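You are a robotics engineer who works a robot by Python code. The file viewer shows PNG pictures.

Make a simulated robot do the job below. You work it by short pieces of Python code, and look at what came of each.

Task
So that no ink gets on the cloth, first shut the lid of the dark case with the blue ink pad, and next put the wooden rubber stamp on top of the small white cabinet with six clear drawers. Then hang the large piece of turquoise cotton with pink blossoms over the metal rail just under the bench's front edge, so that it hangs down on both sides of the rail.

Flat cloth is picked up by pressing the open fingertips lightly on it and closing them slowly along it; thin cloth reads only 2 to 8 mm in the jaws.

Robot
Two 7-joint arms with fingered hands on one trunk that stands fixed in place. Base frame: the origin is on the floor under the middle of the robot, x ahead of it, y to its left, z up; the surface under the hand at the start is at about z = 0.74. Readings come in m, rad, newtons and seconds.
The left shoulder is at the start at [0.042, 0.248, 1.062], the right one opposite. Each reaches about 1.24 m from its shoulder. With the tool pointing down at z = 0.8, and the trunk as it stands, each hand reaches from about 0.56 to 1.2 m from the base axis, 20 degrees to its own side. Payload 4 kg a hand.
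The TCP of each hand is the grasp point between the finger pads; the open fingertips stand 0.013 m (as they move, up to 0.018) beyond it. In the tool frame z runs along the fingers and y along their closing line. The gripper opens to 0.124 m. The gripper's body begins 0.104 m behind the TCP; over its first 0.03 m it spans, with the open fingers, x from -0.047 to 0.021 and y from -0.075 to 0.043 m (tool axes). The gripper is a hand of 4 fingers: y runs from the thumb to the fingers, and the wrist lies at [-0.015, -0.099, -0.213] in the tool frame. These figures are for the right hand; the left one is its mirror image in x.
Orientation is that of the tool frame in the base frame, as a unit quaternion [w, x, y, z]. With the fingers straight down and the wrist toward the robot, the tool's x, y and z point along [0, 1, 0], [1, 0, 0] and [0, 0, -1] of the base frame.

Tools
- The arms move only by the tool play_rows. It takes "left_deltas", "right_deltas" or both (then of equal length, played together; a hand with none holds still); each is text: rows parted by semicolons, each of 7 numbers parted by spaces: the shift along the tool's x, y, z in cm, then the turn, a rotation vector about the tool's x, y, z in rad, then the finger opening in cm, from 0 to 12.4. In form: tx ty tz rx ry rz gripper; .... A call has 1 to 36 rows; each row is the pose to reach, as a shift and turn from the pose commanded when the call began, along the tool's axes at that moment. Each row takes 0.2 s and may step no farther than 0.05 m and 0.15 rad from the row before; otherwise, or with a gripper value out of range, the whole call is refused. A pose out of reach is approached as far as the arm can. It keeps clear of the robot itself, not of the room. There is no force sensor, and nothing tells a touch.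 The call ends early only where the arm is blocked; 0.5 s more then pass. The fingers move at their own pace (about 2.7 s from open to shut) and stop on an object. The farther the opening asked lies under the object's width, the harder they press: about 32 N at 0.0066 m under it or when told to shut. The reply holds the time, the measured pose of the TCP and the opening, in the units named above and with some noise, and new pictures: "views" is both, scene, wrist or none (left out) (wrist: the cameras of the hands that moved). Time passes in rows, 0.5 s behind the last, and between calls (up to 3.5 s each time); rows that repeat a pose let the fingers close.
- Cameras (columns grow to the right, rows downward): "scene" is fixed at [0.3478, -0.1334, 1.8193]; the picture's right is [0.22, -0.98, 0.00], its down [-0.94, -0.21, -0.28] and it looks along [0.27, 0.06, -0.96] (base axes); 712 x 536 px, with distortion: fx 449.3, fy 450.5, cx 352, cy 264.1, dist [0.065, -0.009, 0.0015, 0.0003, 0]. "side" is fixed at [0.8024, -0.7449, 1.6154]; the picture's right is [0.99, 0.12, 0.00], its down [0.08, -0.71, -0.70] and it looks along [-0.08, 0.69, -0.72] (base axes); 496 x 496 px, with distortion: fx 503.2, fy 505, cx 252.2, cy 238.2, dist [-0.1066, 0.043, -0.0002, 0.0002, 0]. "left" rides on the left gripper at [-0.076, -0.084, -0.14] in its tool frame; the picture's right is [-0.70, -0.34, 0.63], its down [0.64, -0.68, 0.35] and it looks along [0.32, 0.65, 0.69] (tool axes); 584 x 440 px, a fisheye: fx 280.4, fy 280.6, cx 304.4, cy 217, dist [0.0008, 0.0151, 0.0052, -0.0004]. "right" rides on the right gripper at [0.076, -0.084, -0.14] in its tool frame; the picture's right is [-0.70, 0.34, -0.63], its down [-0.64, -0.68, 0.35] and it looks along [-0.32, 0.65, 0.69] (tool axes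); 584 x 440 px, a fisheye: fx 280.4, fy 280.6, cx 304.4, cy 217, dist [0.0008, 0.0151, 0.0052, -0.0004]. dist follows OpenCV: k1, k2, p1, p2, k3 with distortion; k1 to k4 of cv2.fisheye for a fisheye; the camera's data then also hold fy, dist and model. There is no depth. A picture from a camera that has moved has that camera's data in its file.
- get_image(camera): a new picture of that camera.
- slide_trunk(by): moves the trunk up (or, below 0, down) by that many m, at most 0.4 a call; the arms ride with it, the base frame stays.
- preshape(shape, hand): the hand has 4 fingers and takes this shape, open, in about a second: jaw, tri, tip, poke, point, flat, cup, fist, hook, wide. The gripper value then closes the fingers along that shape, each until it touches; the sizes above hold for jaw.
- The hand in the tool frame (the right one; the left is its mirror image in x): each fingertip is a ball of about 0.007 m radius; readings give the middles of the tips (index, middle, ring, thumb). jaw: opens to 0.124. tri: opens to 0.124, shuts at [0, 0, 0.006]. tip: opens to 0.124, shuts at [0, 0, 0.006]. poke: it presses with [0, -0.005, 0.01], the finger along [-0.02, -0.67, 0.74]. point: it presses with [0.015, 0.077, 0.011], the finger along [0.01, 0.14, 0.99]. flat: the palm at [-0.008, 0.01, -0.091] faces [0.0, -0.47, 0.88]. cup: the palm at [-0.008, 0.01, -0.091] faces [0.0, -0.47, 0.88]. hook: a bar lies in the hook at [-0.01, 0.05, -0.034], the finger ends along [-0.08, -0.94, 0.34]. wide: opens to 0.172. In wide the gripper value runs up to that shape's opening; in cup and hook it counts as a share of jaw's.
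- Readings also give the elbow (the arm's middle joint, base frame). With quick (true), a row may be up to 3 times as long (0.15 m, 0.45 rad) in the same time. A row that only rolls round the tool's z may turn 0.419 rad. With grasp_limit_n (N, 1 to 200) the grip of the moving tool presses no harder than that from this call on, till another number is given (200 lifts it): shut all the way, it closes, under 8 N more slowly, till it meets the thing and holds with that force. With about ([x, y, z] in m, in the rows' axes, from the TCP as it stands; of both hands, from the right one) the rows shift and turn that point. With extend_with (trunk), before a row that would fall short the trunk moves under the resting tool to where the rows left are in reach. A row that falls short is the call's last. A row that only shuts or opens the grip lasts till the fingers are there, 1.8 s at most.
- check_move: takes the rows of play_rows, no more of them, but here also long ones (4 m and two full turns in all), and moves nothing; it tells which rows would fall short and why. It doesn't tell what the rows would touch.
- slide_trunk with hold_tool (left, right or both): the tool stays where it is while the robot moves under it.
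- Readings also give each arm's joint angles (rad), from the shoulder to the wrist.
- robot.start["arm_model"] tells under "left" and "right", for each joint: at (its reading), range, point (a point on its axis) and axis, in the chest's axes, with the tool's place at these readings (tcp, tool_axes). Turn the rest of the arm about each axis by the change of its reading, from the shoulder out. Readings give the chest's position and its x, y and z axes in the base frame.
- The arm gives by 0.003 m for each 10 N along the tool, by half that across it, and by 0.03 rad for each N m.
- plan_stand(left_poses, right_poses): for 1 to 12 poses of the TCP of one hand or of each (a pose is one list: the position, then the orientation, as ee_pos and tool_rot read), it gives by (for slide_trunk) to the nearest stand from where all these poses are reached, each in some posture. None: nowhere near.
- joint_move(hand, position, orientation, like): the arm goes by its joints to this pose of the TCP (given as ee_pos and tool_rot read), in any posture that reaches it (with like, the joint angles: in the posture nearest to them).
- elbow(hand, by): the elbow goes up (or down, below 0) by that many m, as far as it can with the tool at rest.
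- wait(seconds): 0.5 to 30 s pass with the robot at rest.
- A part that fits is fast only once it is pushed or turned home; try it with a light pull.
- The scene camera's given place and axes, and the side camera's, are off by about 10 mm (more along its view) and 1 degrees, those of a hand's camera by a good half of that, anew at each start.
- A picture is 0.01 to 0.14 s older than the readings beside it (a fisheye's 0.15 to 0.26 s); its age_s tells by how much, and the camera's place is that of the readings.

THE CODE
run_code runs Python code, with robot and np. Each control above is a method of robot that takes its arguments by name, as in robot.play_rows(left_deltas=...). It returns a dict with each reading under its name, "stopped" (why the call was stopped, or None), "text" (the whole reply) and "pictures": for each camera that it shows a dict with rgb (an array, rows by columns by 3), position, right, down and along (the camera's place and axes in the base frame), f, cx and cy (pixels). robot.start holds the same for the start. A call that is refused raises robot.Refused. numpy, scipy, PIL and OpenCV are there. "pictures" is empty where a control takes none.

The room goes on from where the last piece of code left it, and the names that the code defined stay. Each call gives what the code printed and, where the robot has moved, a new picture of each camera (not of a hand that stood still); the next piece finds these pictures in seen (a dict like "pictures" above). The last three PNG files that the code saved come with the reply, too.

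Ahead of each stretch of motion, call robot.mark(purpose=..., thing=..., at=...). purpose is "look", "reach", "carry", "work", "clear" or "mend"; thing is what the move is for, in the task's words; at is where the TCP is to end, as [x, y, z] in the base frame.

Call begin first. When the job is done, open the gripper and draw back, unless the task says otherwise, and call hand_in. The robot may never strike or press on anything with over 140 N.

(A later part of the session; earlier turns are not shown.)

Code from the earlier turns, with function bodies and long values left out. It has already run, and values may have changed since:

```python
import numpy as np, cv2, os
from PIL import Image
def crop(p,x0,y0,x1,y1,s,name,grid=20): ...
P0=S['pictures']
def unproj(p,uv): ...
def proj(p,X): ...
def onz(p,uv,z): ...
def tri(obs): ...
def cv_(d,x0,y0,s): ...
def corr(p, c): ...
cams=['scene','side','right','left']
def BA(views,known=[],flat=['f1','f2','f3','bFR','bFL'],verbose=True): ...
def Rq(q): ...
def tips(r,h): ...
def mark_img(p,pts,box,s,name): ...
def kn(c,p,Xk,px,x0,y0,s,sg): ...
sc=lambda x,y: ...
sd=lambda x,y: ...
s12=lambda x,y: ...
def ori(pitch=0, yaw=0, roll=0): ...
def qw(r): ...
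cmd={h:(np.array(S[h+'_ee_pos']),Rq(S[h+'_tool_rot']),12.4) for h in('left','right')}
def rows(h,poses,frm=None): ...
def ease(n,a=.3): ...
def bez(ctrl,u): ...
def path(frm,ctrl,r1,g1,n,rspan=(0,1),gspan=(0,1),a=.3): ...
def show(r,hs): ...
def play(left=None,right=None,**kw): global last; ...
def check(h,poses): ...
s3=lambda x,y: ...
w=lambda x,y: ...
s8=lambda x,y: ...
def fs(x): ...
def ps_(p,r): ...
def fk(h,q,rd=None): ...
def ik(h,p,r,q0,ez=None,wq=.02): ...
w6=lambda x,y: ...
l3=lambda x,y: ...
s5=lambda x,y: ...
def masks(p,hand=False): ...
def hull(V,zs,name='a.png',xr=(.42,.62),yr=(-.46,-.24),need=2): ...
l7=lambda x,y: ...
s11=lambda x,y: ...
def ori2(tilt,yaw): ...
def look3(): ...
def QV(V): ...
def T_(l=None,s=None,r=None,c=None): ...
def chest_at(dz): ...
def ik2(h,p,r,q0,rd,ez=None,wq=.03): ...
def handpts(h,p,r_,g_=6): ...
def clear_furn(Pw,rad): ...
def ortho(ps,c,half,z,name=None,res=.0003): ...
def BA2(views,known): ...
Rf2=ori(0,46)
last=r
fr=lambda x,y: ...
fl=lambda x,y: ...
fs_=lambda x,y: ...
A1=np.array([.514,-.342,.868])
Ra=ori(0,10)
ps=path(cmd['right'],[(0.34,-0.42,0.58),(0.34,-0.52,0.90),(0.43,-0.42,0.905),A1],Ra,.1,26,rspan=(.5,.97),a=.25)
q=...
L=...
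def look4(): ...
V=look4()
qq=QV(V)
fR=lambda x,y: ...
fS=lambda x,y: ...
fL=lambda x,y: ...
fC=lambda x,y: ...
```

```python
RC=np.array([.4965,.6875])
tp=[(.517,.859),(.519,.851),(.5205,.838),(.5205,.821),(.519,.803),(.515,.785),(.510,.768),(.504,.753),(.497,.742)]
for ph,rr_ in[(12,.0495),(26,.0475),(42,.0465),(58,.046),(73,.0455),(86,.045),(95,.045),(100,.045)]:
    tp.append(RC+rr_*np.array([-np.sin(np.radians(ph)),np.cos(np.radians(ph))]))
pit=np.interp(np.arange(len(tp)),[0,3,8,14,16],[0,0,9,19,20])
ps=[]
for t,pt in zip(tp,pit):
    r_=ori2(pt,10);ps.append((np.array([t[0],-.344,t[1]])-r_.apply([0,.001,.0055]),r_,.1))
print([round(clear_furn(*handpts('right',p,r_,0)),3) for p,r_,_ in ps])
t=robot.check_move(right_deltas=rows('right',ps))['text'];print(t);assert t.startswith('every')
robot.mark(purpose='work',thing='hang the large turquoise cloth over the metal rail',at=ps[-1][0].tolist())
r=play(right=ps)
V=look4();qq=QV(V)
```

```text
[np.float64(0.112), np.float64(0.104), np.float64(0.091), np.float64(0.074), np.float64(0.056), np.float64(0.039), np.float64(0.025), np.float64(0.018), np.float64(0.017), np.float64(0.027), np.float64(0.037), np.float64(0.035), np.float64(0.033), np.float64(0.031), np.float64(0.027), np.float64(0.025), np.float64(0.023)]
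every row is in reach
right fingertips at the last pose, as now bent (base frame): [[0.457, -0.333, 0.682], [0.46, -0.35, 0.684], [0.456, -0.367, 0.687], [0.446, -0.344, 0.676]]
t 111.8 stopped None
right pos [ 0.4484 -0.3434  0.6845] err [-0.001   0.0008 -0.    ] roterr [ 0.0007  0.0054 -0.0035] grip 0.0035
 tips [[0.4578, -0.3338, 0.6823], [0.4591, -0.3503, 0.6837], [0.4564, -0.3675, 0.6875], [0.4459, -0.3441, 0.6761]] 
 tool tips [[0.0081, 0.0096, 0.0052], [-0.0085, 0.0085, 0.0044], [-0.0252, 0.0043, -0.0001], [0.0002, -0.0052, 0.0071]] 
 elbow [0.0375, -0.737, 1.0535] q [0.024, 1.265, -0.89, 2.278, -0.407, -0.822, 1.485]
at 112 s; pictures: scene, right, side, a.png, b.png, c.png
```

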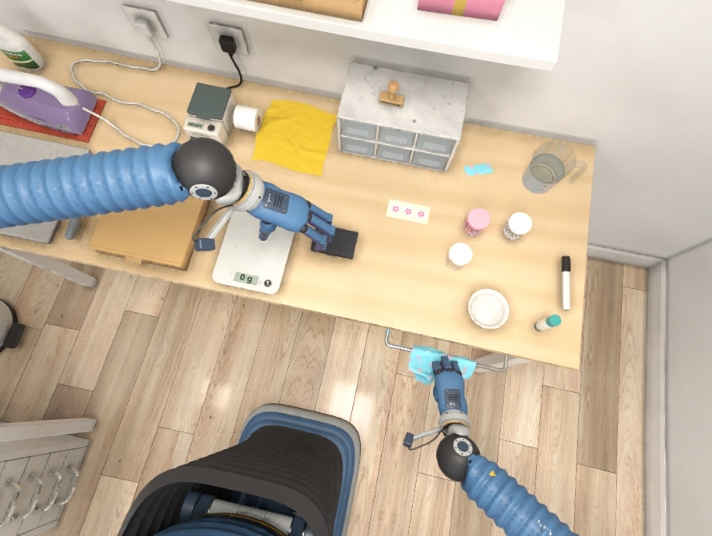

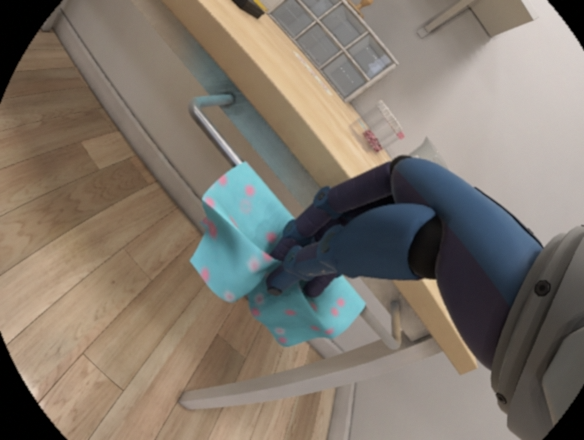

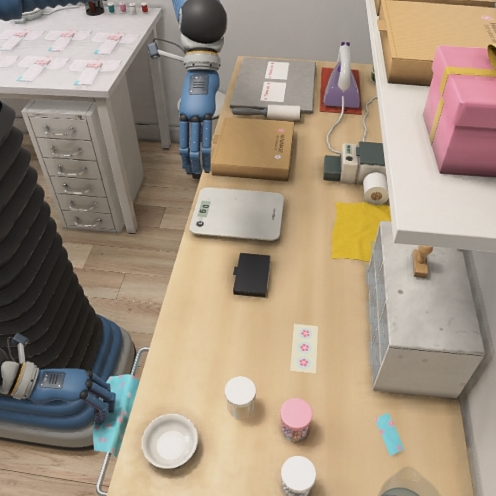

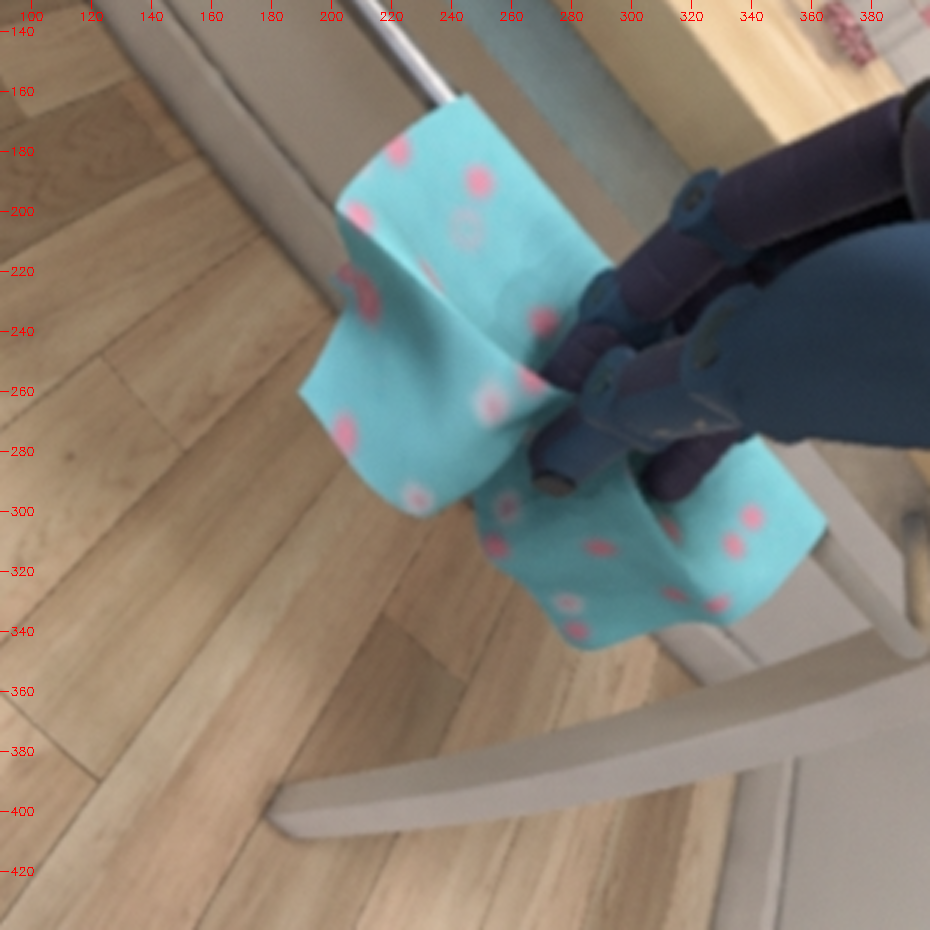

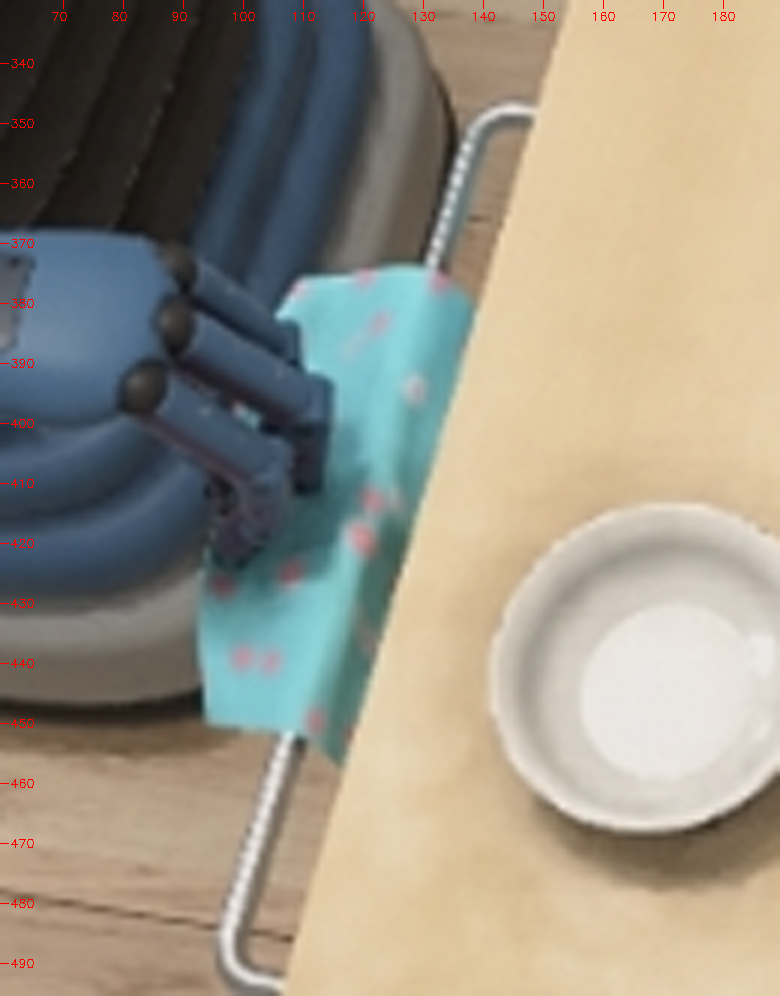

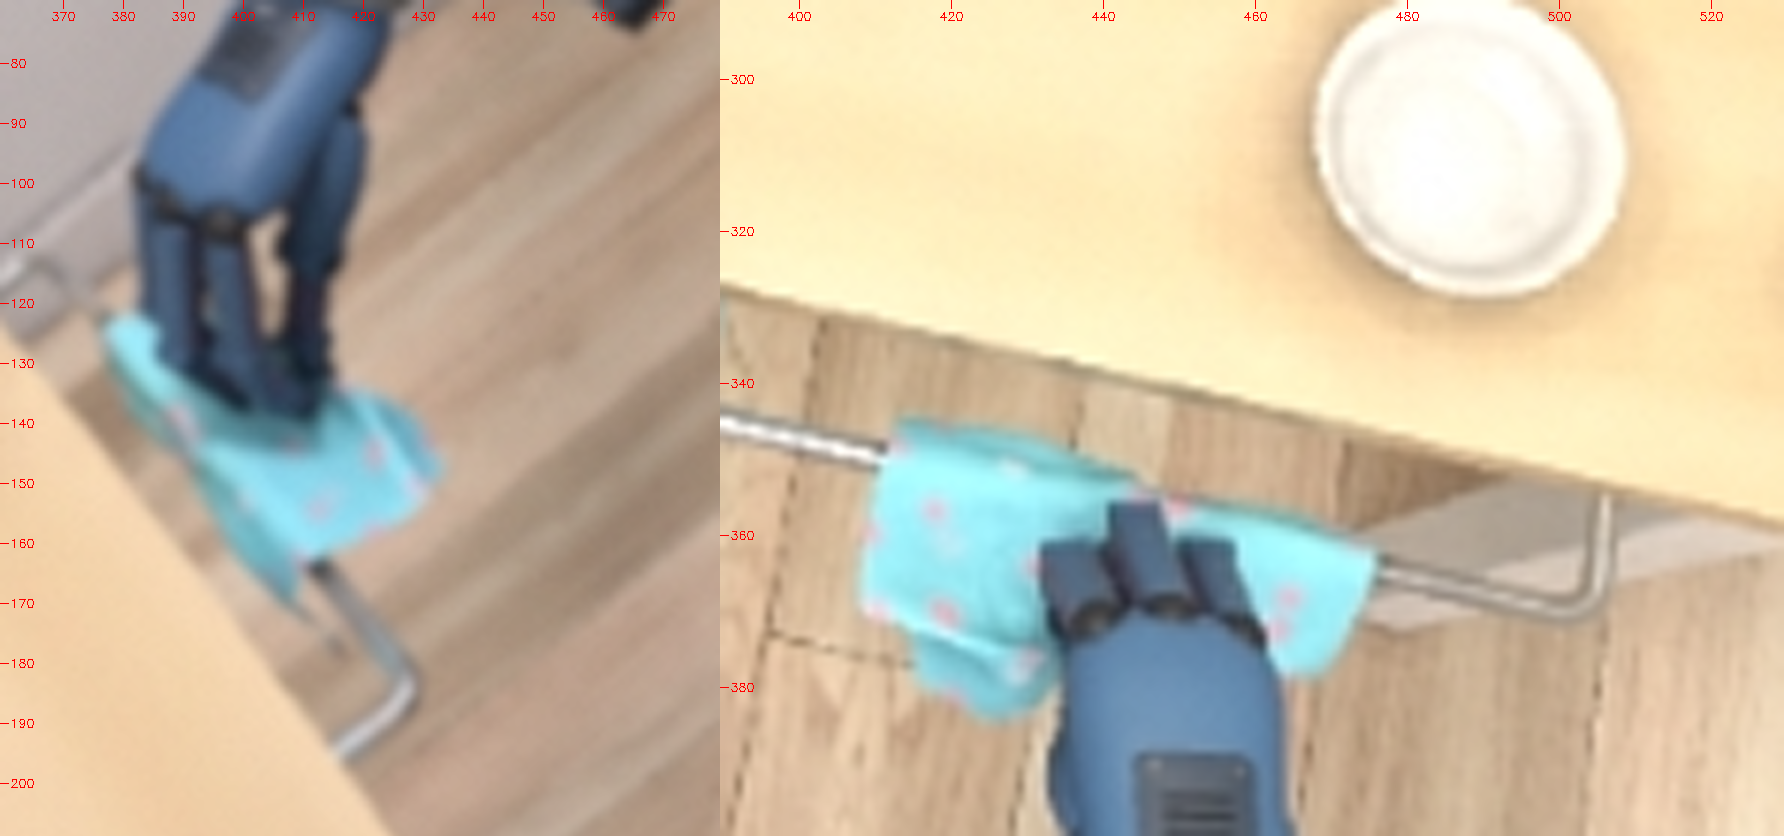

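```python
p0,r0,_=cmd['right']
robot.mark(purpose='clear',thing='large turquoise cloth',at=(p0+[-.008,0,.012]).tolist())
ps=[(p0+np.array(d),r0,g_) for d,g_ in[((0,0,0),.8),((0,0,0),1.6),((-.001,0,.001),2.4),((-.003,0,.004),3.2),((-.006,0,.008),4.0),((-.008,0,.012),4.8)]]
r=play(right=ps)
V=look4();qq=QV(V)
```

```text
t 114.8 stopped None
right pos [ 0.4388 -0.3424  0.6976] err [-0.0026  0.0018  0.0011] roterr [ 0.0007  0.0054 -0.0035] grip 0.0476
 tips [[0.4678, -0.3289, 0.7021], [0.4707, -0.3462, 0.7037], [0.4718, -0.3624, 0.709], [0.4116, -0.3487, 0.68]] 
 tool tips [[0.0084, 0.0307, 0.0055], [-0.0092, 0.031, 0.005], [-0.0256, 0.031, 0.0004], [-0.0008, -0.0321, 0.0074]] 
 elbow [0.0367, -0.7411, 1.0711] q [0.012, 1.29, -0.883, 2.313, -0.407, -0.84, 1.494]
at 115 s; pictures: scene, right, side, a.png, b.png, c.png
```

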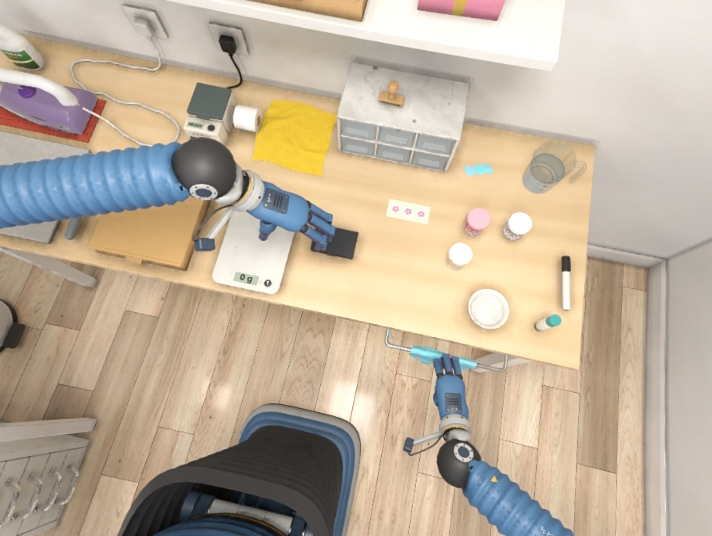

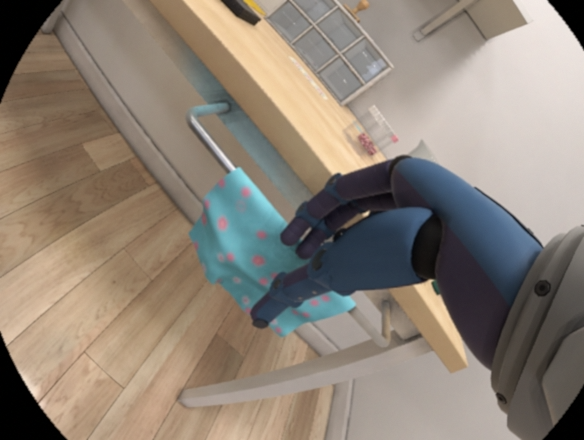

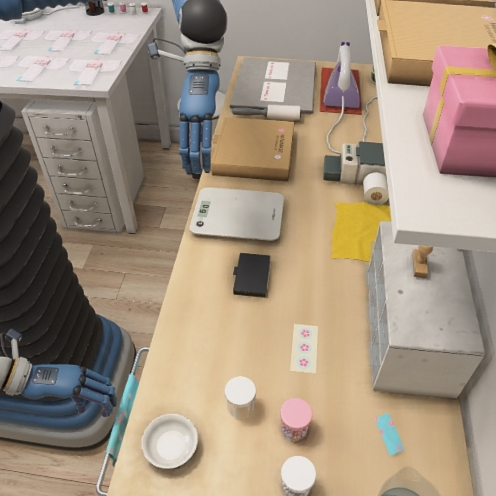

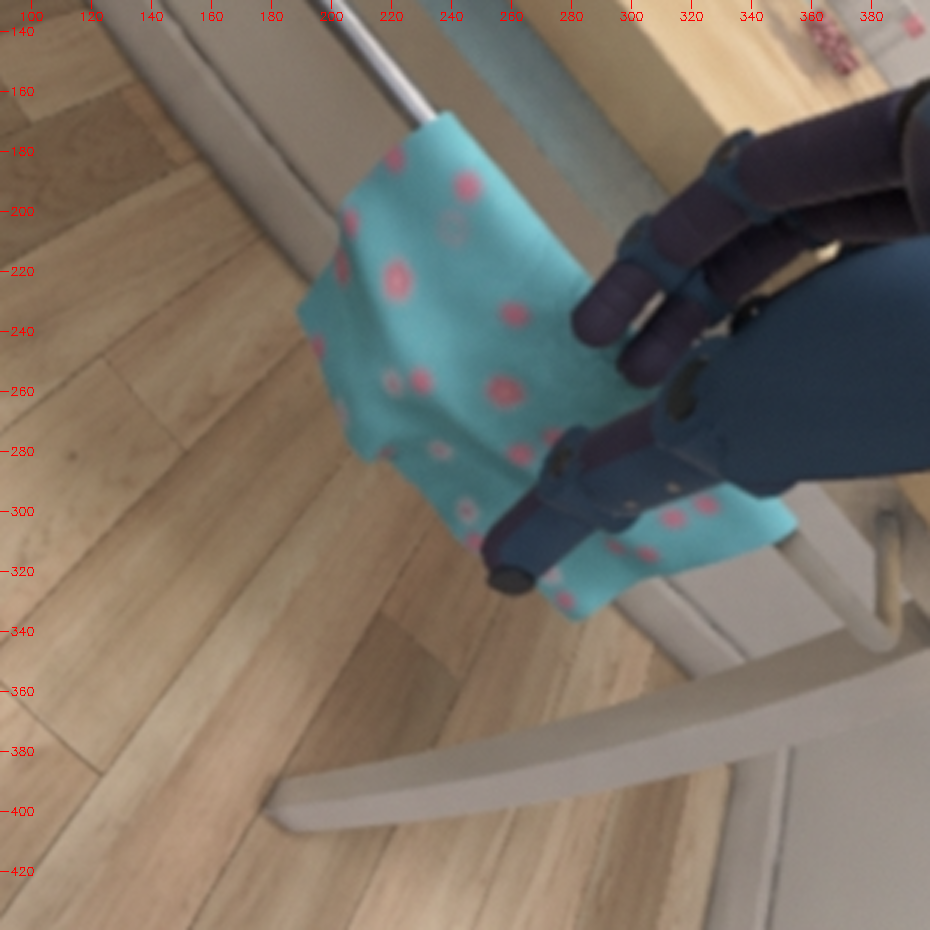

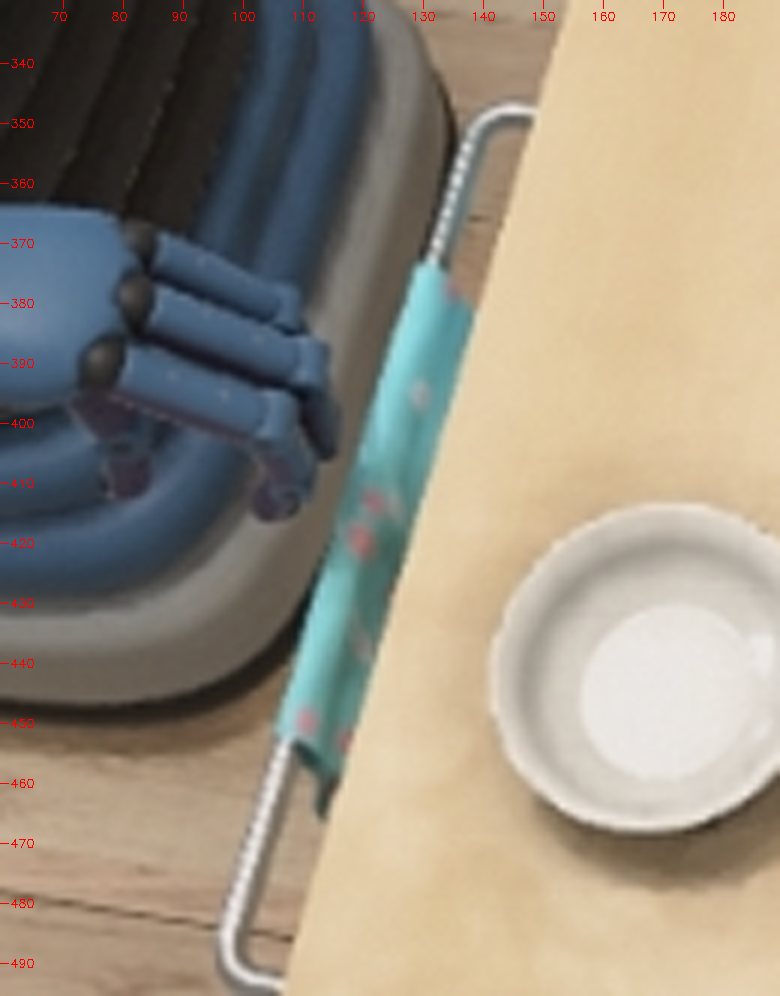

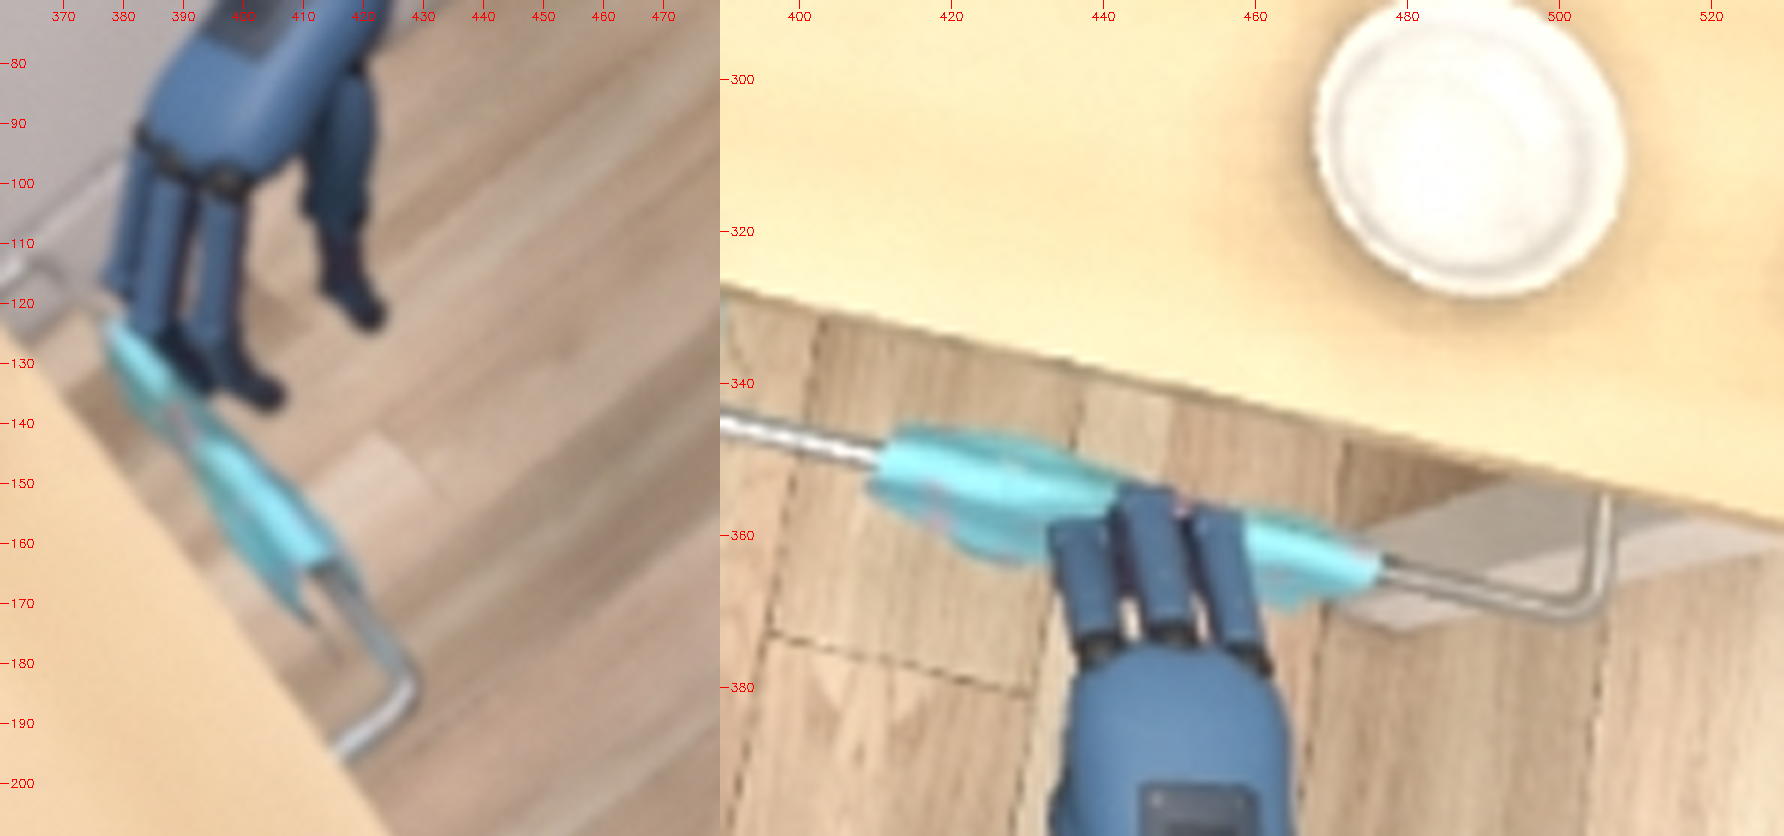

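```python
Z=np.array([.37,-.53,.82])
ps=path(cmd['right'],[(0.385,-.38,.735),Z],ori2(10,25),9,12,rspan=(.2,1),gspan=(.3,.9))
print([round(clear_furn(*handpts('right',p,r_,g_)),3) for p,r_,g_ in ps])
t=robot.check_move(right_deltas=rows('right',ps))['text'];print(t);assert t.startswith('every')
robot.mark(purpose='clear',thing='large turquoise cloth on the metal rail',at=Z.tolist())
r=play(right=ps)
Va={c:robot.get_image(camera=c)['pictures'][c] for c in cams}
robot.wait(seconds=5)
Vb={c:robot.get_image(camera=c)['pictures'][c] for c in cams}
def big(p,b,s):return cv2.resize(np.ascontiguousarray(p['rgb'][b[1]:b[3],b[0]:b[2]]),None,fx=s,fy=s,interpolation=cv2.INTER_CUBIC)
Image.fromarray(np.concatenate([big(v['right'],(170,40,370,240),4) for v in(Va,Vb)],1)).save('a.png')
Image.fromarray(np.concatenate([big(v['side'],(85,340,165,496),6) for v in(V,Va,Vb)],1)).save('b.png')
Image.fromarray(np.concatenate([big(v['scene'],(200,40,620,400),2) for v in(P0,Vb)],1)).save('c.png')
```

```text
[np.float64(0.023), np.float64(0.033), np.float64(0.049), np.float64(0.066), np.float64(0.082), np.float64(0.096), np.float64(0.104), np.float64(0.112), np.float64(0.119), np.float64(0.124), np.float64(0.127), np.float64(0.129)]
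every row is in reach
right fingertips at the last pose, as now bent (base frame): [[0.394, -0.508, 0.819], [0.401, -0.523, 0.821], [0.407, -0.538, 0.827], [0.342, -0.543, 0.808]]
t 117.6 stopped None
right pos [ 0.3698 -0.5291  0.8209] err [-0.0002  0.0009  0.0009] roterr [ 0.0033  0.004  -0.0039] grip 0.0905
 tips [[0.414, -0.5004, 0.8232], [0.4208, -0.515, 0.8247], [0.4286, -0.531, 0.8315], [0.3225, -0.5519, 0.8063]] 
 tool tips [[0.0077, 0.0519, 0.0053], [-0.0085, 0.0521, 0.0049], [-0.0267, 0.0535, -0.0005], [-0.0002, -0.0541, 0.0063]] 
 elbow [0.009, -0.744, 1.4084] q [0.148, 1.957, -1.051, 2.33, -0.796, -0.274, 2.142]
at 123 s; pictures: scene, right, side, a.png, b.png, c.png
```

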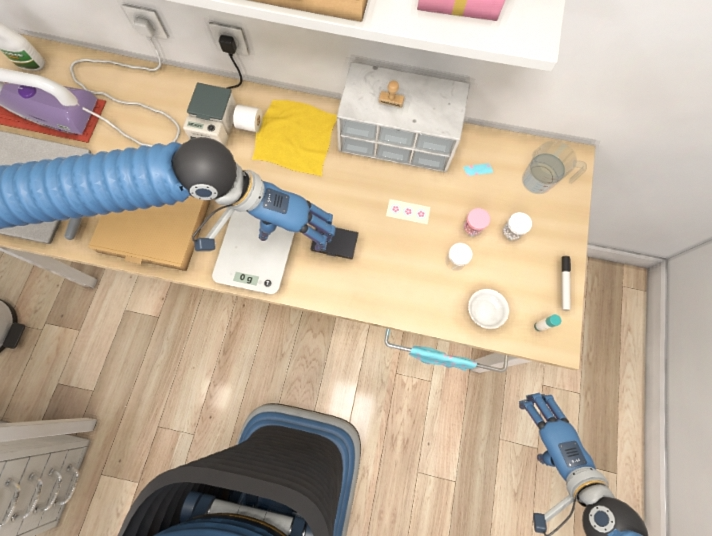

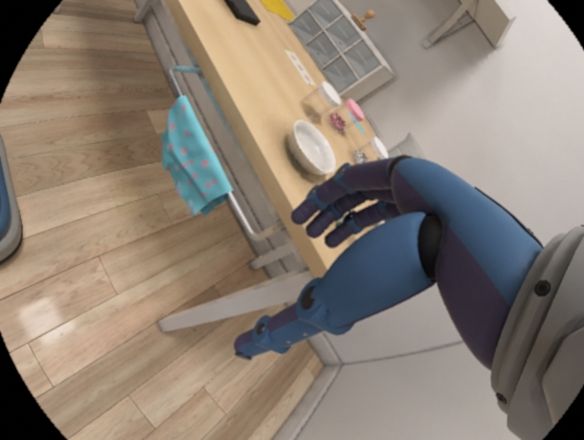

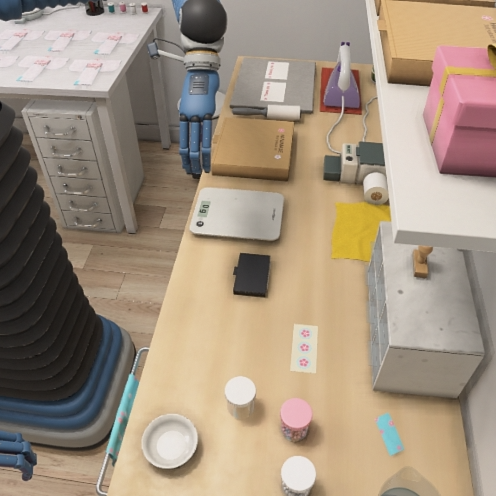

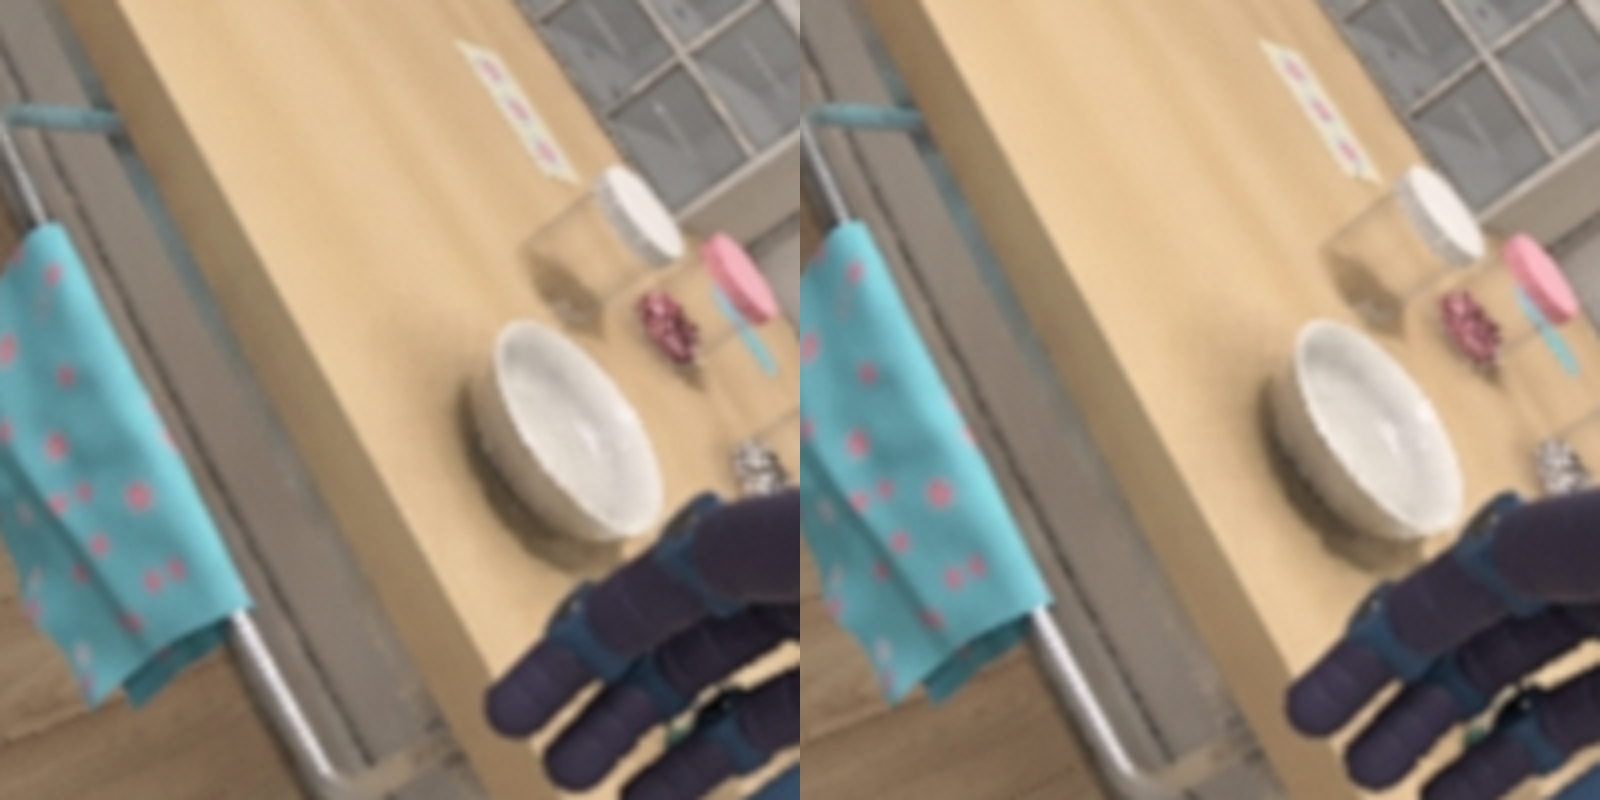

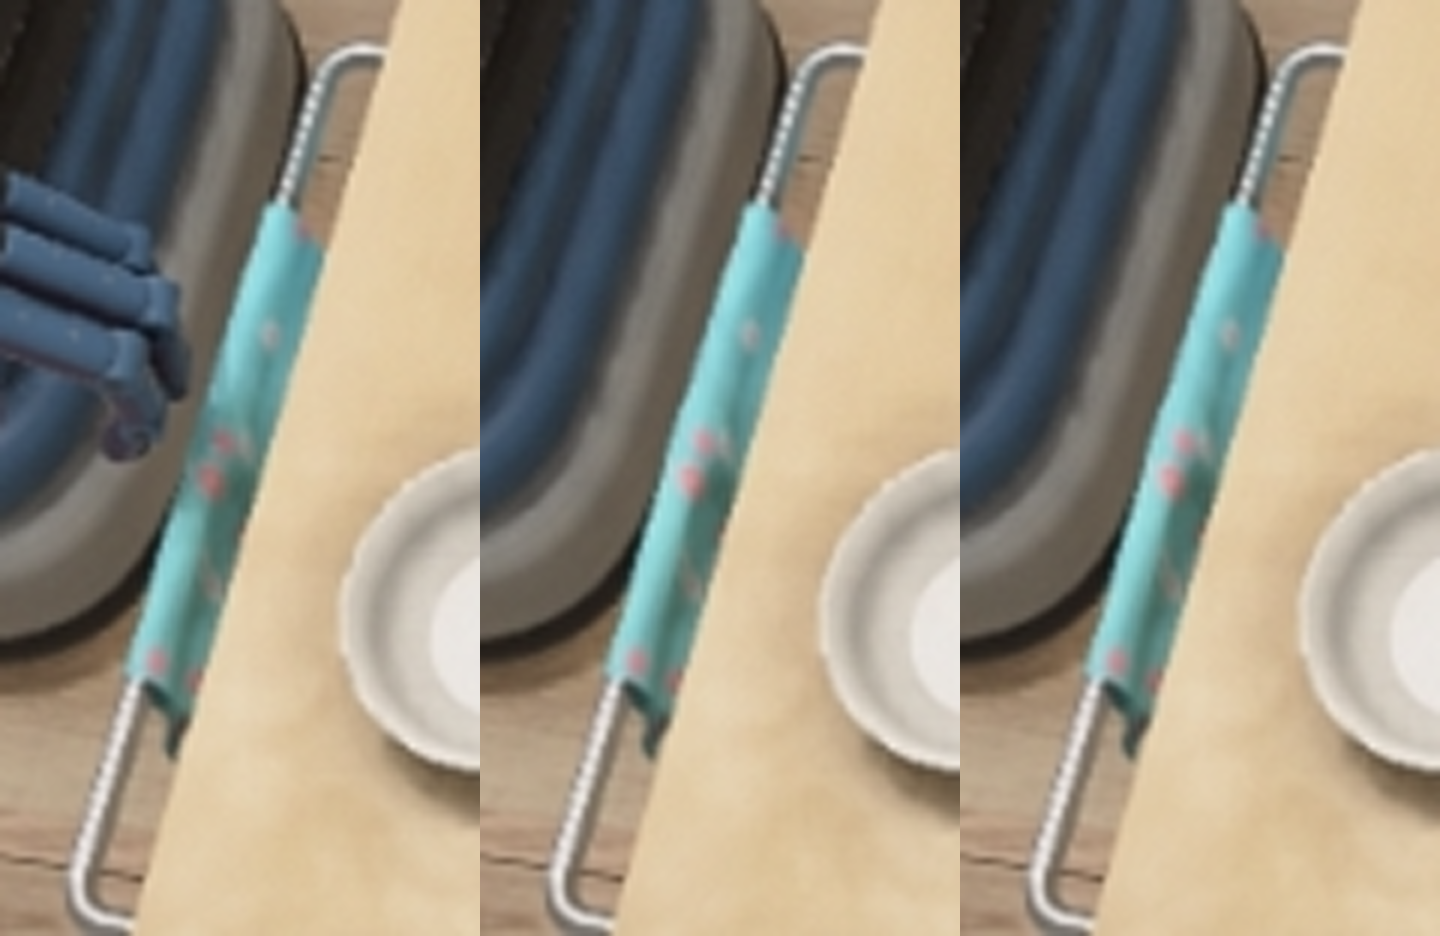

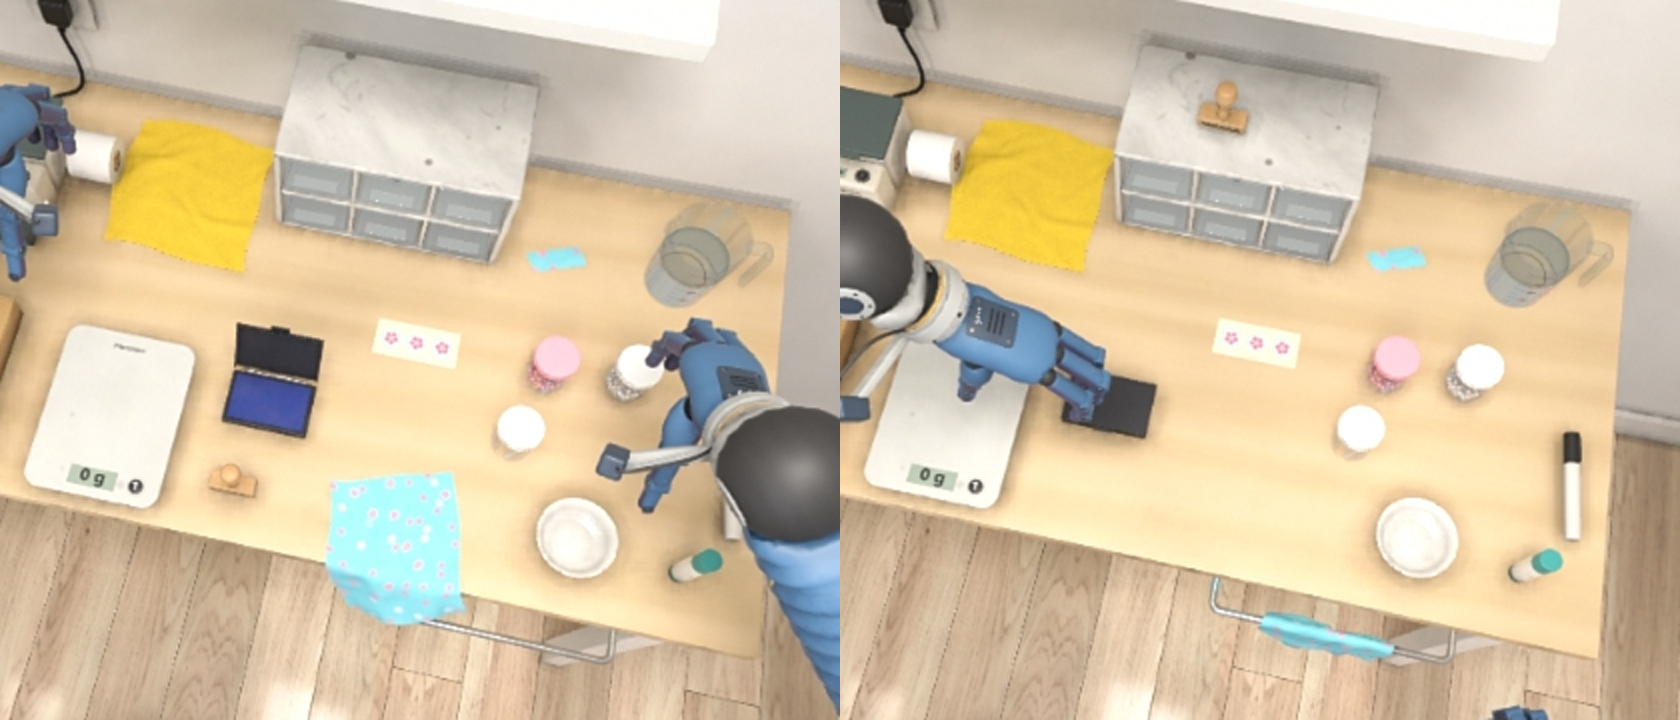

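Request:
hand_in()

```text
Handed in.
```

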